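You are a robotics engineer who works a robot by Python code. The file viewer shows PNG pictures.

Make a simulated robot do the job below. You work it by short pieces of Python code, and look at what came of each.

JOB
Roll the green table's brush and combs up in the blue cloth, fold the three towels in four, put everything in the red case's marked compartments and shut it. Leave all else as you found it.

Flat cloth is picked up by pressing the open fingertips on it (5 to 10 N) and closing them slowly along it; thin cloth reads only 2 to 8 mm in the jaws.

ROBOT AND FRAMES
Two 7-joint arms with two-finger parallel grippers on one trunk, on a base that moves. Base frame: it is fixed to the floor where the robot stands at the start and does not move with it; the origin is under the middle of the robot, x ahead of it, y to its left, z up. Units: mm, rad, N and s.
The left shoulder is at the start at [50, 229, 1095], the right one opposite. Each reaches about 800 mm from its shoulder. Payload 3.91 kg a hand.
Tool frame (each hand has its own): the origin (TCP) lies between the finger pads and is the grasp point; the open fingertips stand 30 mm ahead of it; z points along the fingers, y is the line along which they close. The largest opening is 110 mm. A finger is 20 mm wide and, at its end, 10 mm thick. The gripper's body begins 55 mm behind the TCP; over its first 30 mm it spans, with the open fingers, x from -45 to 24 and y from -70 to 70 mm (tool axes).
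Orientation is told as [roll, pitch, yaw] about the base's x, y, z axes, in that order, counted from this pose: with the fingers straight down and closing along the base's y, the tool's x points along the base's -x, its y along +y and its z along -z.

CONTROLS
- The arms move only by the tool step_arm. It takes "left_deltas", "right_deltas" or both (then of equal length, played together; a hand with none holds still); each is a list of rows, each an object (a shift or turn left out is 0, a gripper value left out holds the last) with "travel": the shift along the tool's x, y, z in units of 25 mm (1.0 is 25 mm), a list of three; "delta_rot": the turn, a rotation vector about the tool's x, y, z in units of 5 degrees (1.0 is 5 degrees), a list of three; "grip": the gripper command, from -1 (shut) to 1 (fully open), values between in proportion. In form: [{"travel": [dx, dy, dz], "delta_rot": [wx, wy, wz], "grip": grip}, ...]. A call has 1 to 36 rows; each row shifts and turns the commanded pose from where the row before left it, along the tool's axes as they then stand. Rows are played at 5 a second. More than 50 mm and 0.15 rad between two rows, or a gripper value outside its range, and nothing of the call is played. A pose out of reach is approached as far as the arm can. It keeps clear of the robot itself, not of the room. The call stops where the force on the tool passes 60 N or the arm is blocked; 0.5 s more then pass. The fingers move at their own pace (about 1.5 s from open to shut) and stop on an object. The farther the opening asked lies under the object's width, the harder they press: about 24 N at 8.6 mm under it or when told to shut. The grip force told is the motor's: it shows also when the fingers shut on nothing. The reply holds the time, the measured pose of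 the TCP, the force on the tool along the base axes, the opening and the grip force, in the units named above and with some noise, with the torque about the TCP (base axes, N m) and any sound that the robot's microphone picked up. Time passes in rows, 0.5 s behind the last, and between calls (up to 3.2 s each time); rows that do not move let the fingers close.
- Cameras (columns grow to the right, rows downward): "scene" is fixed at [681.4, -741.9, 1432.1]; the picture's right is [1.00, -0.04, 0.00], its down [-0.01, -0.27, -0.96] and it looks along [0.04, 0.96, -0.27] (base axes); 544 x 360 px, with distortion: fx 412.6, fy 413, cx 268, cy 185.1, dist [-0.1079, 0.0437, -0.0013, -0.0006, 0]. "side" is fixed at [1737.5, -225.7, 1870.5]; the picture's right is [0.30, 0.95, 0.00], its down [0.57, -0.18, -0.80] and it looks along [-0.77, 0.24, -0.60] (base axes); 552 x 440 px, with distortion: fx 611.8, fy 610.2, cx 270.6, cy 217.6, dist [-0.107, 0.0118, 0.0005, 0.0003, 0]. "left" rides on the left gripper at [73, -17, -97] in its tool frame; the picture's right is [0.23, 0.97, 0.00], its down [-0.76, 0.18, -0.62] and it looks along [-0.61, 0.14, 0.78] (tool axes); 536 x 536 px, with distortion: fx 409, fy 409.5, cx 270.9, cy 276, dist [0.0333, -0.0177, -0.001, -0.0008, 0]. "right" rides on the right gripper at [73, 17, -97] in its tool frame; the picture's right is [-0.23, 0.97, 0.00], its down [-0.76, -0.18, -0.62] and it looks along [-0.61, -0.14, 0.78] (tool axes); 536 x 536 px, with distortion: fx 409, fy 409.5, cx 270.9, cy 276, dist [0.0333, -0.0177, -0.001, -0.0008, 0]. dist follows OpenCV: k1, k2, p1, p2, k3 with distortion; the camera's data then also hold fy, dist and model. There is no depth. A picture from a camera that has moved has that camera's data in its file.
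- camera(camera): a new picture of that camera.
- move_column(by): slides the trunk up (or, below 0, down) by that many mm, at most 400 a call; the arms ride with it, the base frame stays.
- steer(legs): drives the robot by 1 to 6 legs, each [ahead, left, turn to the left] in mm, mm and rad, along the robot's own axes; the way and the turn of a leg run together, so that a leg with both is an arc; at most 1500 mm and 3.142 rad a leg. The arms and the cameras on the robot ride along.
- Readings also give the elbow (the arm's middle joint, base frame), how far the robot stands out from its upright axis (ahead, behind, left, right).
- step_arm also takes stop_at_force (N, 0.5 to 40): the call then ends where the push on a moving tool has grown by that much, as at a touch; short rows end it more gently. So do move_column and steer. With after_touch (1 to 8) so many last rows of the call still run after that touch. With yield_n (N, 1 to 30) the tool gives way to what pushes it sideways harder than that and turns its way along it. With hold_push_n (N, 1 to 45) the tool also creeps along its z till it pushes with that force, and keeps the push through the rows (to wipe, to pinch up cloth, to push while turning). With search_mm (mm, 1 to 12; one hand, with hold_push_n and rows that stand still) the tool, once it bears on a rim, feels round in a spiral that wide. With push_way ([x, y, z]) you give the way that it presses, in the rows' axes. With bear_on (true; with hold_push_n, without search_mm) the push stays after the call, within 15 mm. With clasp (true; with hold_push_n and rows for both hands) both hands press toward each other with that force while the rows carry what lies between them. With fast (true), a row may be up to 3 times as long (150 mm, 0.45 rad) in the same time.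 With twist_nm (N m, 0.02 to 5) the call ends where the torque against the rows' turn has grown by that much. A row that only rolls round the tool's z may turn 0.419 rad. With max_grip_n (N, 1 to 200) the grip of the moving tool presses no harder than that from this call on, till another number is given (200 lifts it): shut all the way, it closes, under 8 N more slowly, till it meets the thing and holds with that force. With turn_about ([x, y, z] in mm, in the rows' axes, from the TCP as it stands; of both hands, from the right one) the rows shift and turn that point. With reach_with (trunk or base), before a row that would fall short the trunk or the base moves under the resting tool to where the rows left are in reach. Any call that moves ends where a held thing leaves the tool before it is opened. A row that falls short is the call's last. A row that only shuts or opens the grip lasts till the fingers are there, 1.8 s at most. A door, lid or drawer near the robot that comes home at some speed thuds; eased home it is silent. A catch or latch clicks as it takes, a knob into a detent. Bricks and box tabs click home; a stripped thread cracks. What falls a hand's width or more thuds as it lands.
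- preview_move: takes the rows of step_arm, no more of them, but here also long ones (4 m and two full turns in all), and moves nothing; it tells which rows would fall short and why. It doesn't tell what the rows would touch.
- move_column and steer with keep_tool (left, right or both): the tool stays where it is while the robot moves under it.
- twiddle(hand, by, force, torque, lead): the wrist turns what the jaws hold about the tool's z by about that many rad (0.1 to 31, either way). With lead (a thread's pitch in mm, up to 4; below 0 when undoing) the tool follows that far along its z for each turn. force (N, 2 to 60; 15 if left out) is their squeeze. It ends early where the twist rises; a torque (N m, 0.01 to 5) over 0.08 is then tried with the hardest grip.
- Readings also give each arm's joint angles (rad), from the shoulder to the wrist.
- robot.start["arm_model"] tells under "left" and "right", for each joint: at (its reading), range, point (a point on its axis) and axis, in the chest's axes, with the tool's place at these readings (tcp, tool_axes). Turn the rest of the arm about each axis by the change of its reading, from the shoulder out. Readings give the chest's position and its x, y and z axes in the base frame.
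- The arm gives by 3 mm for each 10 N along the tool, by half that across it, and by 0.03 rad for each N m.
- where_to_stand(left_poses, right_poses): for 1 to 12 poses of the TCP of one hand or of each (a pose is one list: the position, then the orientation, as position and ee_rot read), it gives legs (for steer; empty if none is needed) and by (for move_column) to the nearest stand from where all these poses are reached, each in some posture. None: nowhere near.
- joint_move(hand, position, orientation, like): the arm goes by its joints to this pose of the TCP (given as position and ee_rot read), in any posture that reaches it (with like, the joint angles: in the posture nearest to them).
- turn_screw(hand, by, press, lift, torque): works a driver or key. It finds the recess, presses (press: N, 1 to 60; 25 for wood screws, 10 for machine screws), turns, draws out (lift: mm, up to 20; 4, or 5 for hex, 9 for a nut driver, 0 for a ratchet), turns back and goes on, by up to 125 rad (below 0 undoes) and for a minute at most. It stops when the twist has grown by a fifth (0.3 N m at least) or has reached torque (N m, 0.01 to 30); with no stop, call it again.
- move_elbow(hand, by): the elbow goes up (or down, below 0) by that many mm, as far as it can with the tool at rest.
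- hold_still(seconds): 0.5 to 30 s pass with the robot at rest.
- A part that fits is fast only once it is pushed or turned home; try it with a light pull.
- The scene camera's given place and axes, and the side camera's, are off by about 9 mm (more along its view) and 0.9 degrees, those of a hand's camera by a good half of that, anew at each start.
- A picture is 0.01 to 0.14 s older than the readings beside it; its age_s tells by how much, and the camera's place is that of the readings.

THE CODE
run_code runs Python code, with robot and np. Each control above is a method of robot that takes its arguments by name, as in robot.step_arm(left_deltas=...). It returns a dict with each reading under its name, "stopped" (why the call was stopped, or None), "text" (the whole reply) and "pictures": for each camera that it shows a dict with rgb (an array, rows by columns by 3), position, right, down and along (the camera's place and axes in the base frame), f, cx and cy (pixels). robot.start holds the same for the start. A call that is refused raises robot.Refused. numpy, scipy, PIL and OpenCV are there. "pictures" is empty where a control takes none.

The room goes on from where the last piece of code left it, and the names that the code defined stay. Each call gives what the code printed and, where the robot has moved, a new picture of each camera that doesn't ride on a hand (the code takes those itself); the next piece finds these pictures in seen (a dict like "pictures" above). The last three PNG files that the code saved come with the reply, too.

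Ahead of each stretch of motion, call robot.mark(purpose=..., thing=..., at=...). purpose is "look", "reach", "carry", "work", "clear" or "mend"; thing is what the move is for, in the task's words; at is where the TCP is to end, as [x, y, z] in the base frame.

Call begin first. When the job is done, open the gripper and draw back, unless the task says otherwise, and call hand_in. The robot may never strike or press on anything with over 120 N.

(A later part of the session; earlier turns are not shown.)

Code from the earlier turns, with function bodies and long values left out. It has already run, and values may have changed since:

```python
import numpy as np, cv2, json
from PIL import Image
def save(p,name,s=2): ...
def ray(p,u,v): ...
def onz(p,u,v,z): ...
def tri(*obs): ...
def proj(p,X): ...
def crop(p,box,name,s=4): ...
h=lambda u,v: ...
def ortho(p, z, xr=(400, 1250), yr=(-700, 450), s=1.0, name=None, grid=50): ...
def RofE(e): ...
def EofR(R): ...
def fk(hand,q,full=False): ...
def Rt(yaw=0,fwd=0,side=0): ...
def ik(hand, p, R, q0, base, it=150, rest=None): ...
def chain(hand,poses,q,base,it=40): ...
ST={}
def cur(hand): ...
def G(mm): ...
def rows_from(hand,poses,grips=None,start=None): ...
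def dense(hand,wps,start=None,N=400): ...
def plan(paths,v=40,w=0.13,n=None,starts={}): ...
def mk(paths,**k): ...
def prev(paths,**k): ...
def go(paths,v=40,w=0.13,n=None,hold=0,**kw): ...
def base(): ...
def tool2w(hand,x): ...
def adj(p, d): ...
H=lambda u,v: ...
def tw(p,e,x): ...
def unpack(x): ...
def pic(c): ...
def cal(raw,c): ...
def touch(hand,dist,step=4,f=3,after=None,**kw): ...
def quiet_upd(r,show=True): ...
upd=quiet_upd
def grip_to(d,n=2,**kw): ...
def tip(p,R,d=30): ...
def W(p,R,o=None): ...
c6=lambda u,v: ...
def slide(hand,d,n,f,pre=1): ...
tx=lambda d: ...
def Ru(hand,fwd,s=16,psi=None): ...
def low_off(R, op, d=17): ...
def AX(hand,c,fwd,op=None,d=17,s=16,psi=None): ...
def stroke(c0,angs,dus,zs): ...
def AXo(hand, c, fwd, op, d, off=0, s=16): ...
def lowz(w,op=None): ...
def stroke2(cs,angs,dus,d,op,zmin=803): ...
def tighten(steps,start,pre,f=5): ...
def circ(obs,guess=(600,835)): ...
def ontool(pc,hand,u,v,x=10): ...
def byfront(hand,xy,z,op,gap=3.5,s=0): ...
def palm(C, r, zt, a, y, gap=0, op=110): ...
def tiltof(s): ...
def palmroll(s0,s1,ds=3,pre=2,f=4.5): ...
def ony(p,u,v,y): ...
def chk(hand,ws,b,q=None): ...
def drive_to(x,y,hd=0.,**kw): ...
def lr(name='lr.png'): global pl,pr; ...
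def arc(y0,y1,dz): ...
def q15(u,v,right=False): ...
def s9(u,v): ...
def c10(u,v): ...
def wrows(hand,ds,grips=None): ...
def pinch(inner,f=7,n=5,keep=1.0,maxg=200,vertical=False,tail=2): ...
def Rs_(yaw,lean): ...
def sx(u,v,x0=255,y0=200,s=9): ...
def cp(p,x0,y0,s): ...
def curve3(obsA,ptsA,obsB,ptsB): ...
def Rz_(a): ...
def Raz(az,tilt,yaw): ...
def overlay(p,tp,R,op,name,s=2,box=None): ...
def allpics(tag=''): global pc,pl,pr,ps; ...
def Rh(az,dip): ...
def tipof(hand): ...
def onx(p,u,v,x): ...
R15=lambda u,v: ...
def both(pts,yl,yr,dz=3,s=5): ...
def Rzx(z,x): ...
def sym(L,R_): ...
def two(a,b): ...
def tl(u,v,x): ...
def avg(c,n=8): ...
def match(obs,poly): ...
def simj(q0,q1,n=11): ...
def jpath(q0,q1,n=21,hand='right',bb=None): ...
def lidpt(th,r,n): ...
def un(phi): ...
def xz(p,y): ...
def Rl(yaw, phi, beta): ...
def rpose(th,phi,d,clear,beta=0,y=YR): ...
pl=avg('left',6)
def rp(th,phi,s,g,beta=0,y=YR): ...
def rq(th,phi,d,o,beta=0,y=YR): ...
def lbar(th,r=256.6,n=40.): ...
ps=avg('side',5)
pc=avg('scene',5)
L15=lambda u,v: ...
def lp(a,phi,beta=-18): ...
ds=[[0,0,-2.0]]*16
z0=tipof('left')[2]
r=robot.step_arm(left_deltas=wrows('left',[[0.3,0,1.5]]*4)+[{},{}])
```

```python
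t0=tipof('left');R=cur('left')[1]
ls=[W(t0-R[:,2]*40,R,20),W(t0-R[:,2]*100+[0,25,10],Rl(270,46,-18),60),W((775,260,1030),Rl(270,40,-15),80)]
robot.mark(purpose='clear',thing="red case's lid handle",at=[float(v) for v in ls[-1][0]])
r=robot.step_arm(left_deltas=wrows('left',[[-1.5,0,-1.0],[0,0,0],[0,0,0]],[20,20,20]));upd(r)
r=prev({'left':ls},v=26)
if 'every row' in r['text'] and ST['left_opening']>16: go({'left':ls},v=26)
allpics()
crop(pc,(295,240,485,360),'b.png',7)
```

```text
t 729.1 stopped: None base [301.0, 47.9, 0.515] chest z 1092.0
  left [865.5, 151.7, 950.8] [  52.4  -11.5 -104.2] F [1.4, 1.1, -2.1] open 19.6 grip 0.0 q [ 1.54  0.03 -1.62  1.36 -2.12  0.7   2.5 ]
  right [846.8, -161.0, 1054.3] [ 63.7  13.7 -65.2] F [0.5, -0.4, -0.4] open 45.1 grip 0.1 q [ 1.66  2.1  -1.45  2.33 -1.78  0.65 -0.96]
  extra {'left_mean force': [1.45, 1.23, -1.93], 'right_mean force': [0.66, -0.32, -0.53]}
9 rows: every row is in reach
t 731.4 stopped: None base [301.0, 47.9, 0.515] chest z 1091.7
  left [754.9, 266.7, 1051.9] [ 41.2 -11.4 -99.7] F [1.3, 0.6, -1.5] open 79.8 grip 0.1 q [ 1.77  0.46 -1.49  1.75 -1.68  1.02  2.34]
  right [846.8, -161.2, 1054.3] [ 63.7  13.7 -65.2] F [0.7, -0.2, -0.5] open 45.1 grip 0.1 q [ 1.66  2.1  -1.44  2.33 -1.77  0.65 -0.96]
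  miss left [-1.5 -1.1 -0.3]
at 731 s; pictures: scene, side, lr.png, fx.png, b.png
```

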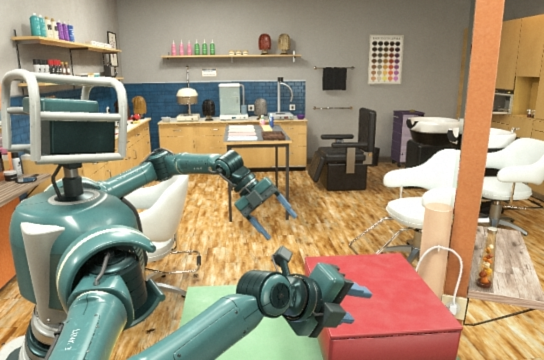

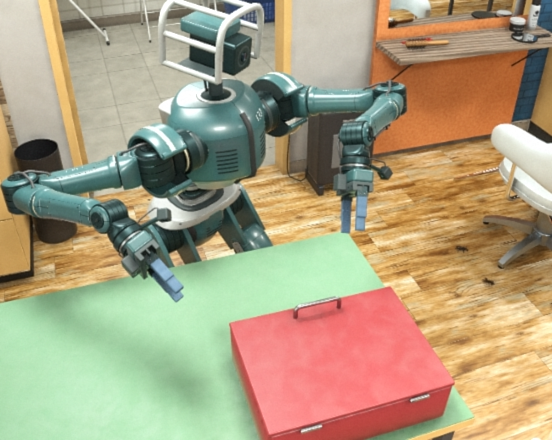

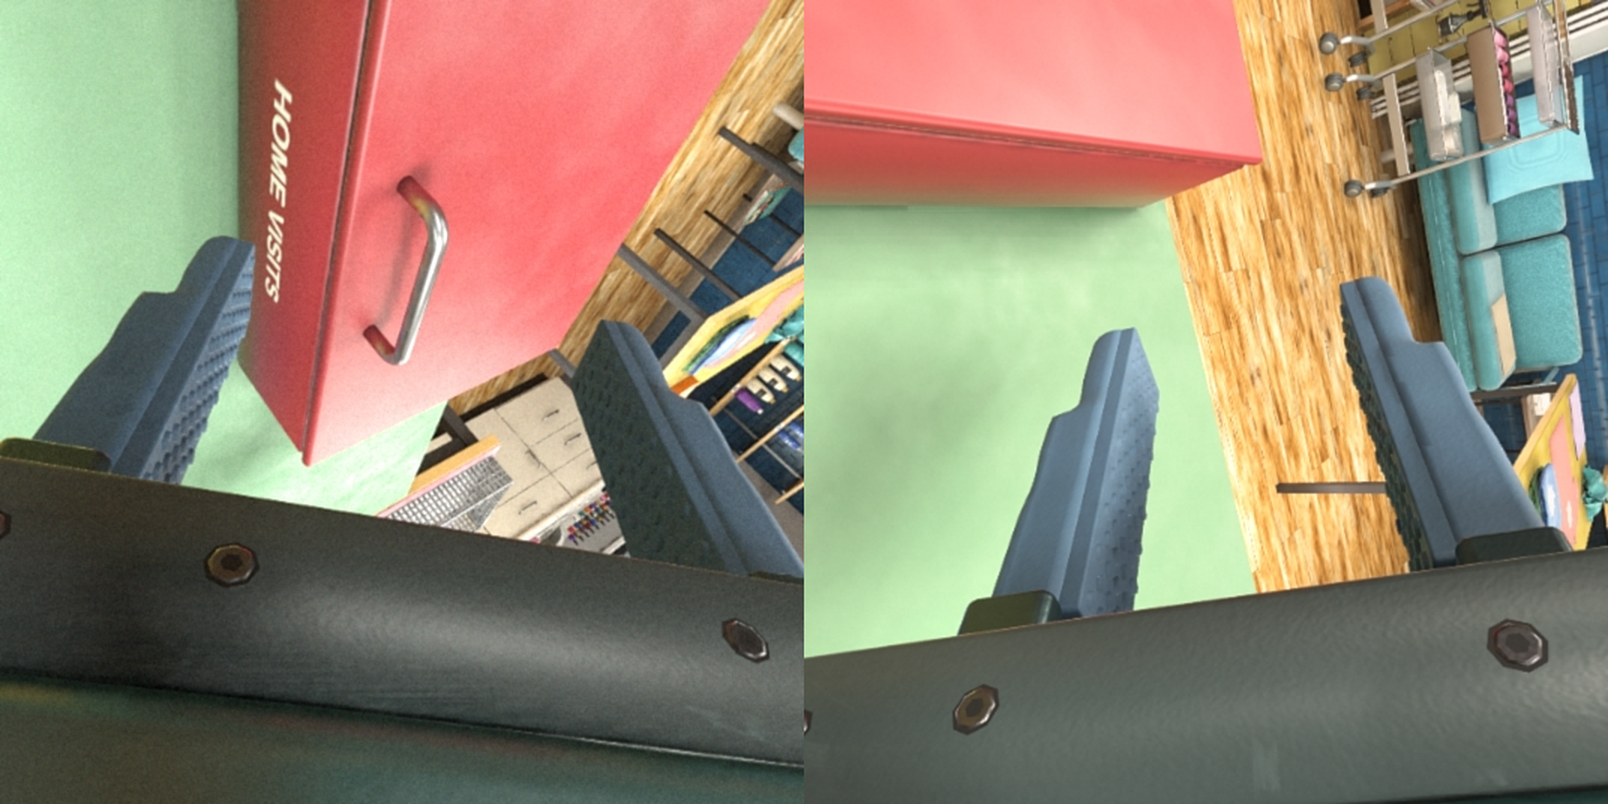

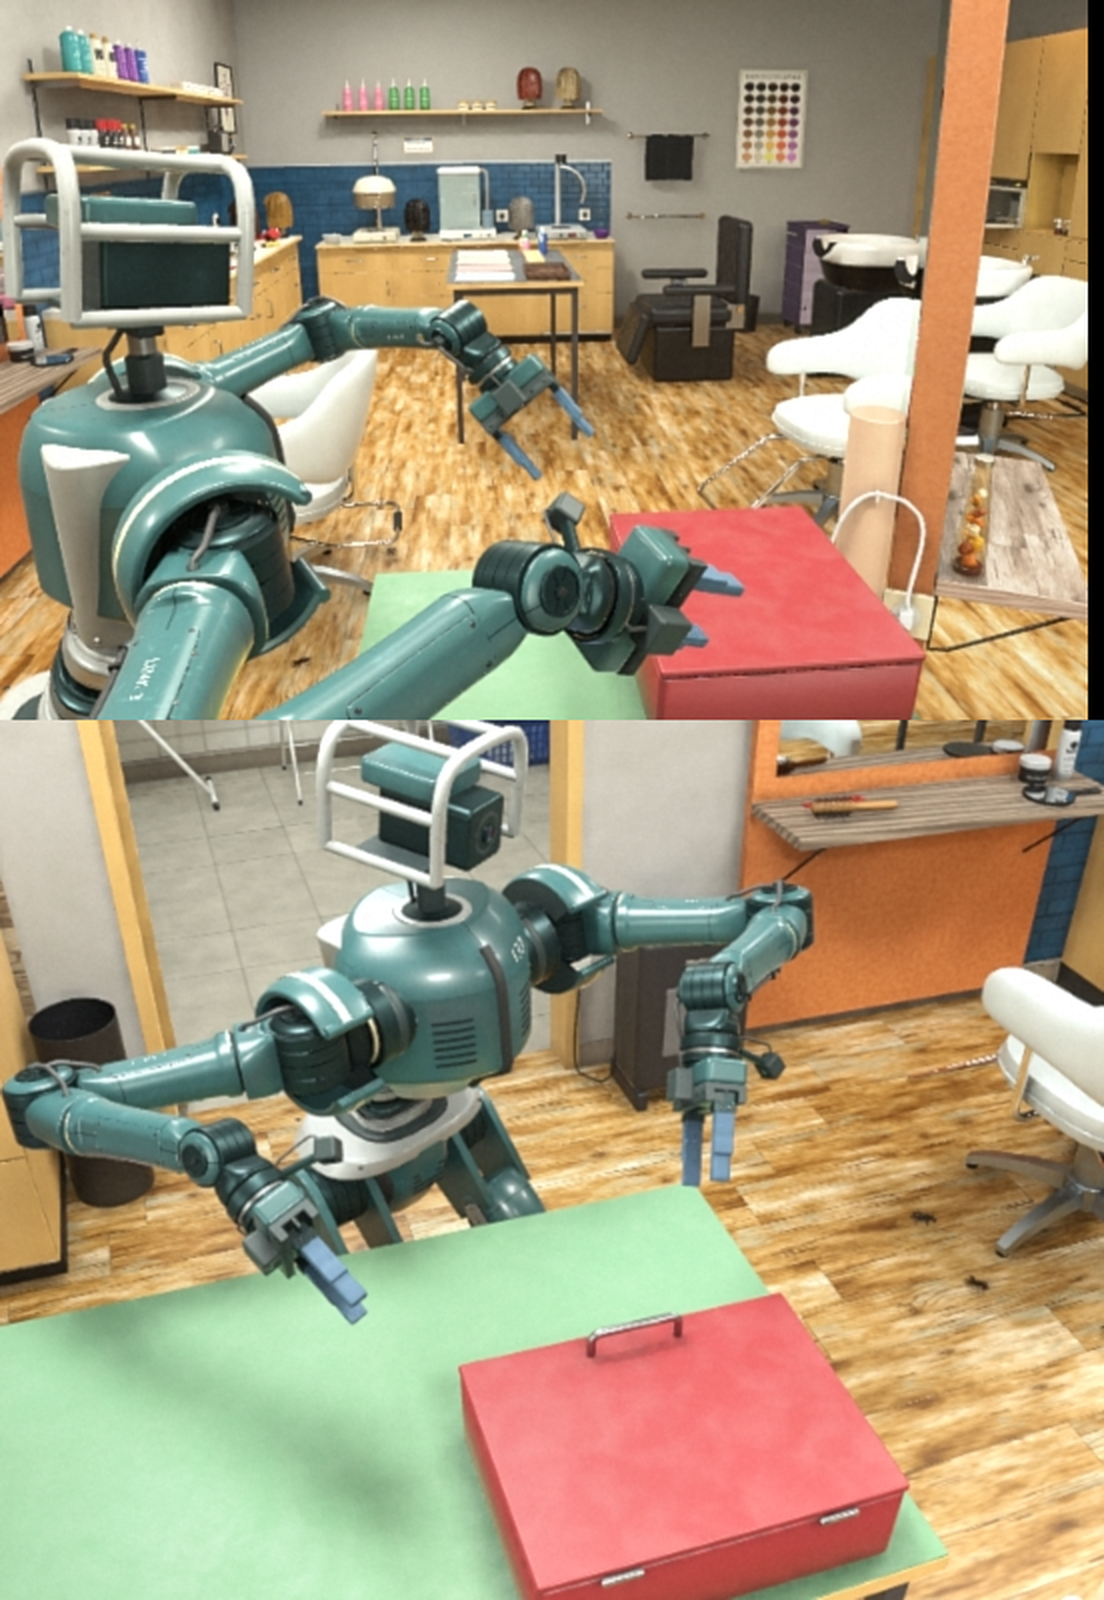

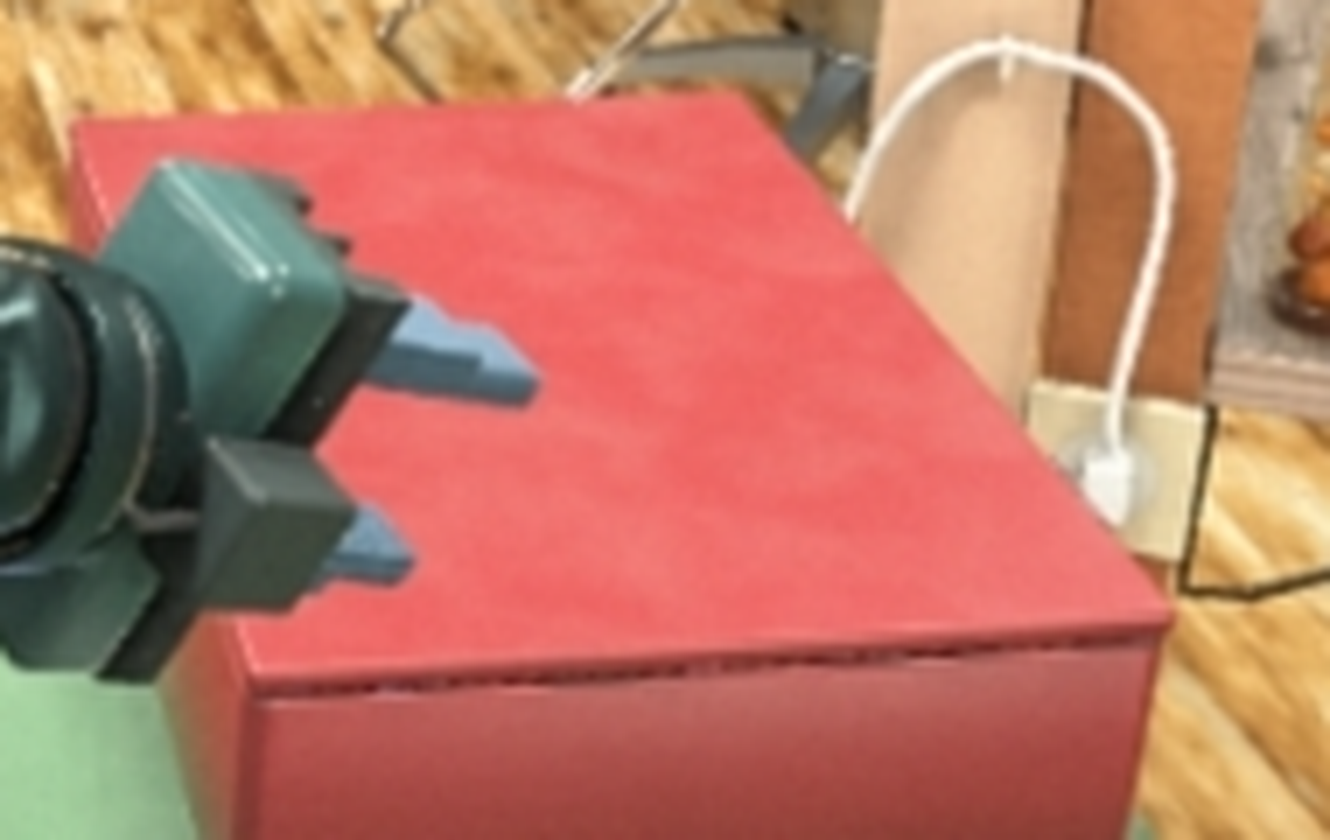

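```python
s0=robot.start['pictures']
top=np.hstack([s0['side']['rgb'],ps['rgb']]);bot=np.pad(np.hstack([s0['scene']['rgb'],pc['rgb']]),((0,0),(0,16),(0,0)))
Image.fromarray(np.vstack([top,bot])).resize((1656,1200),Image.LANCZOS).save('cmp.png')
```

```text
at 731 s; pictures: cmp.png
```

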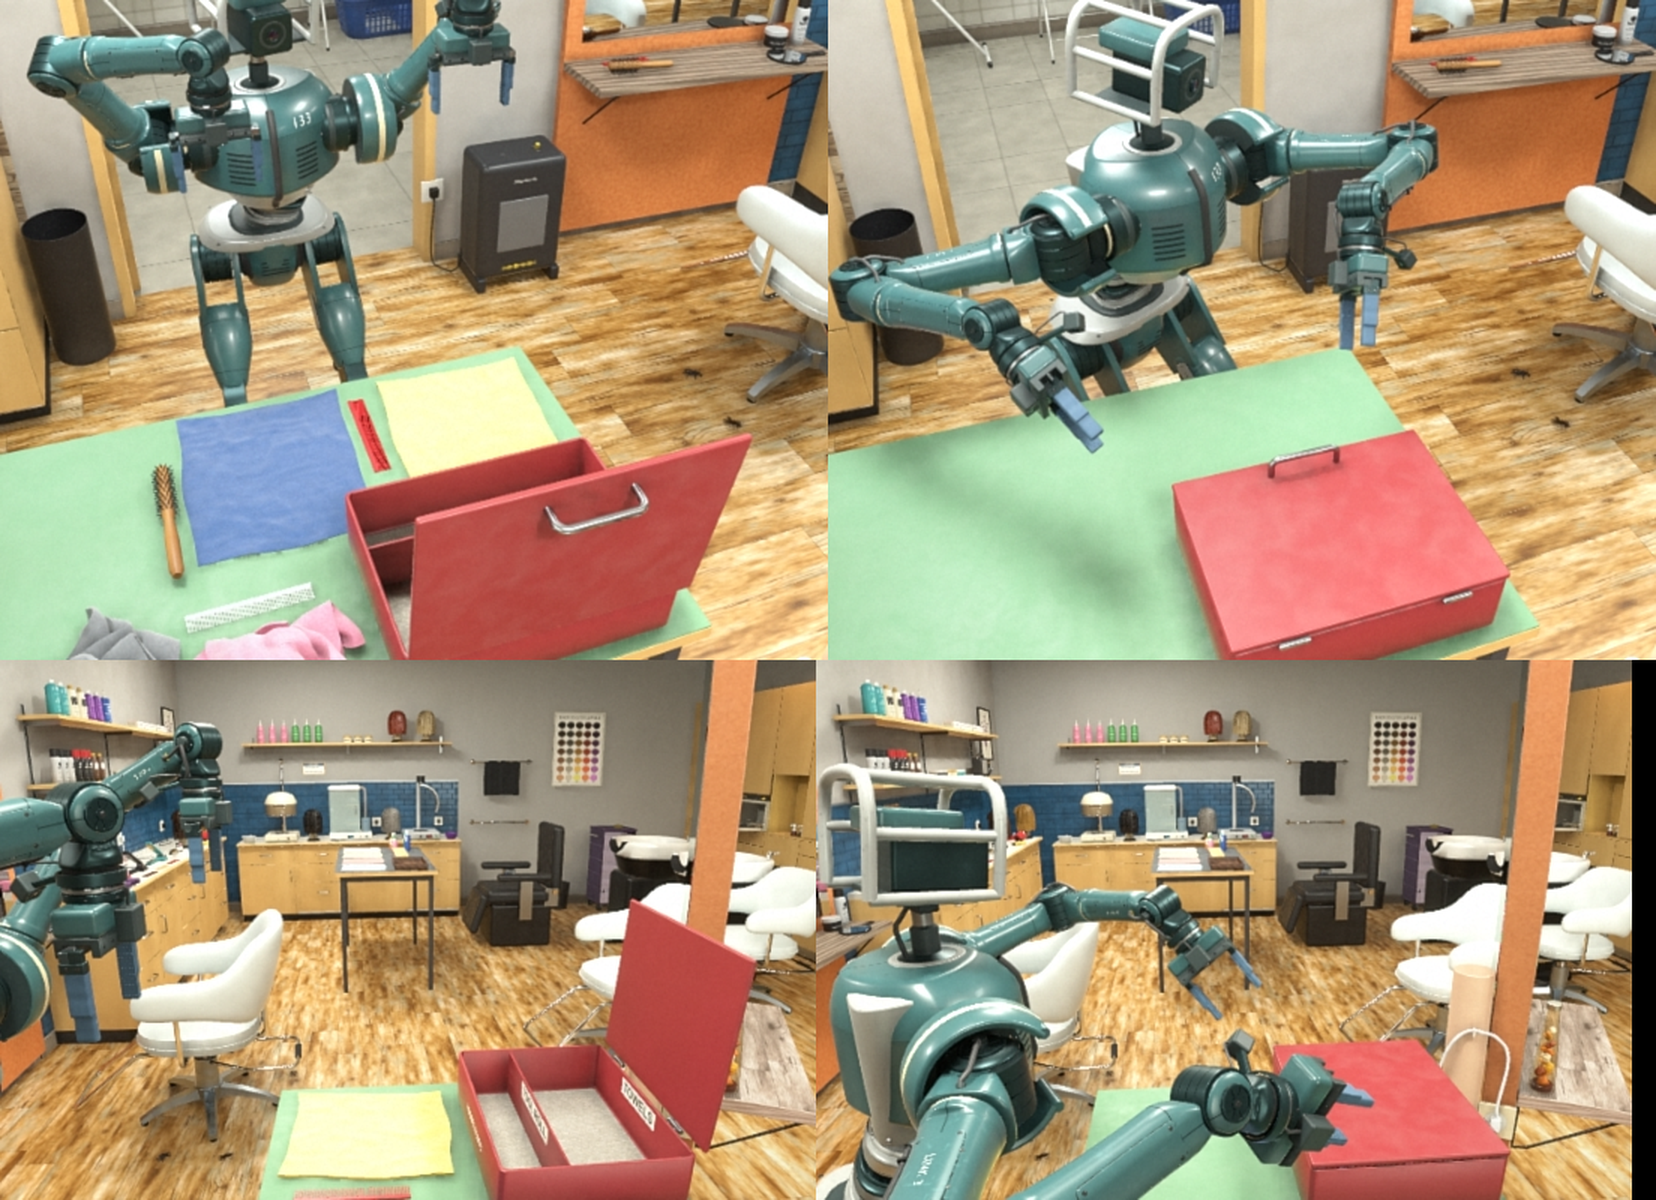

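Request:
hand_in()

```text
Handed in.
```

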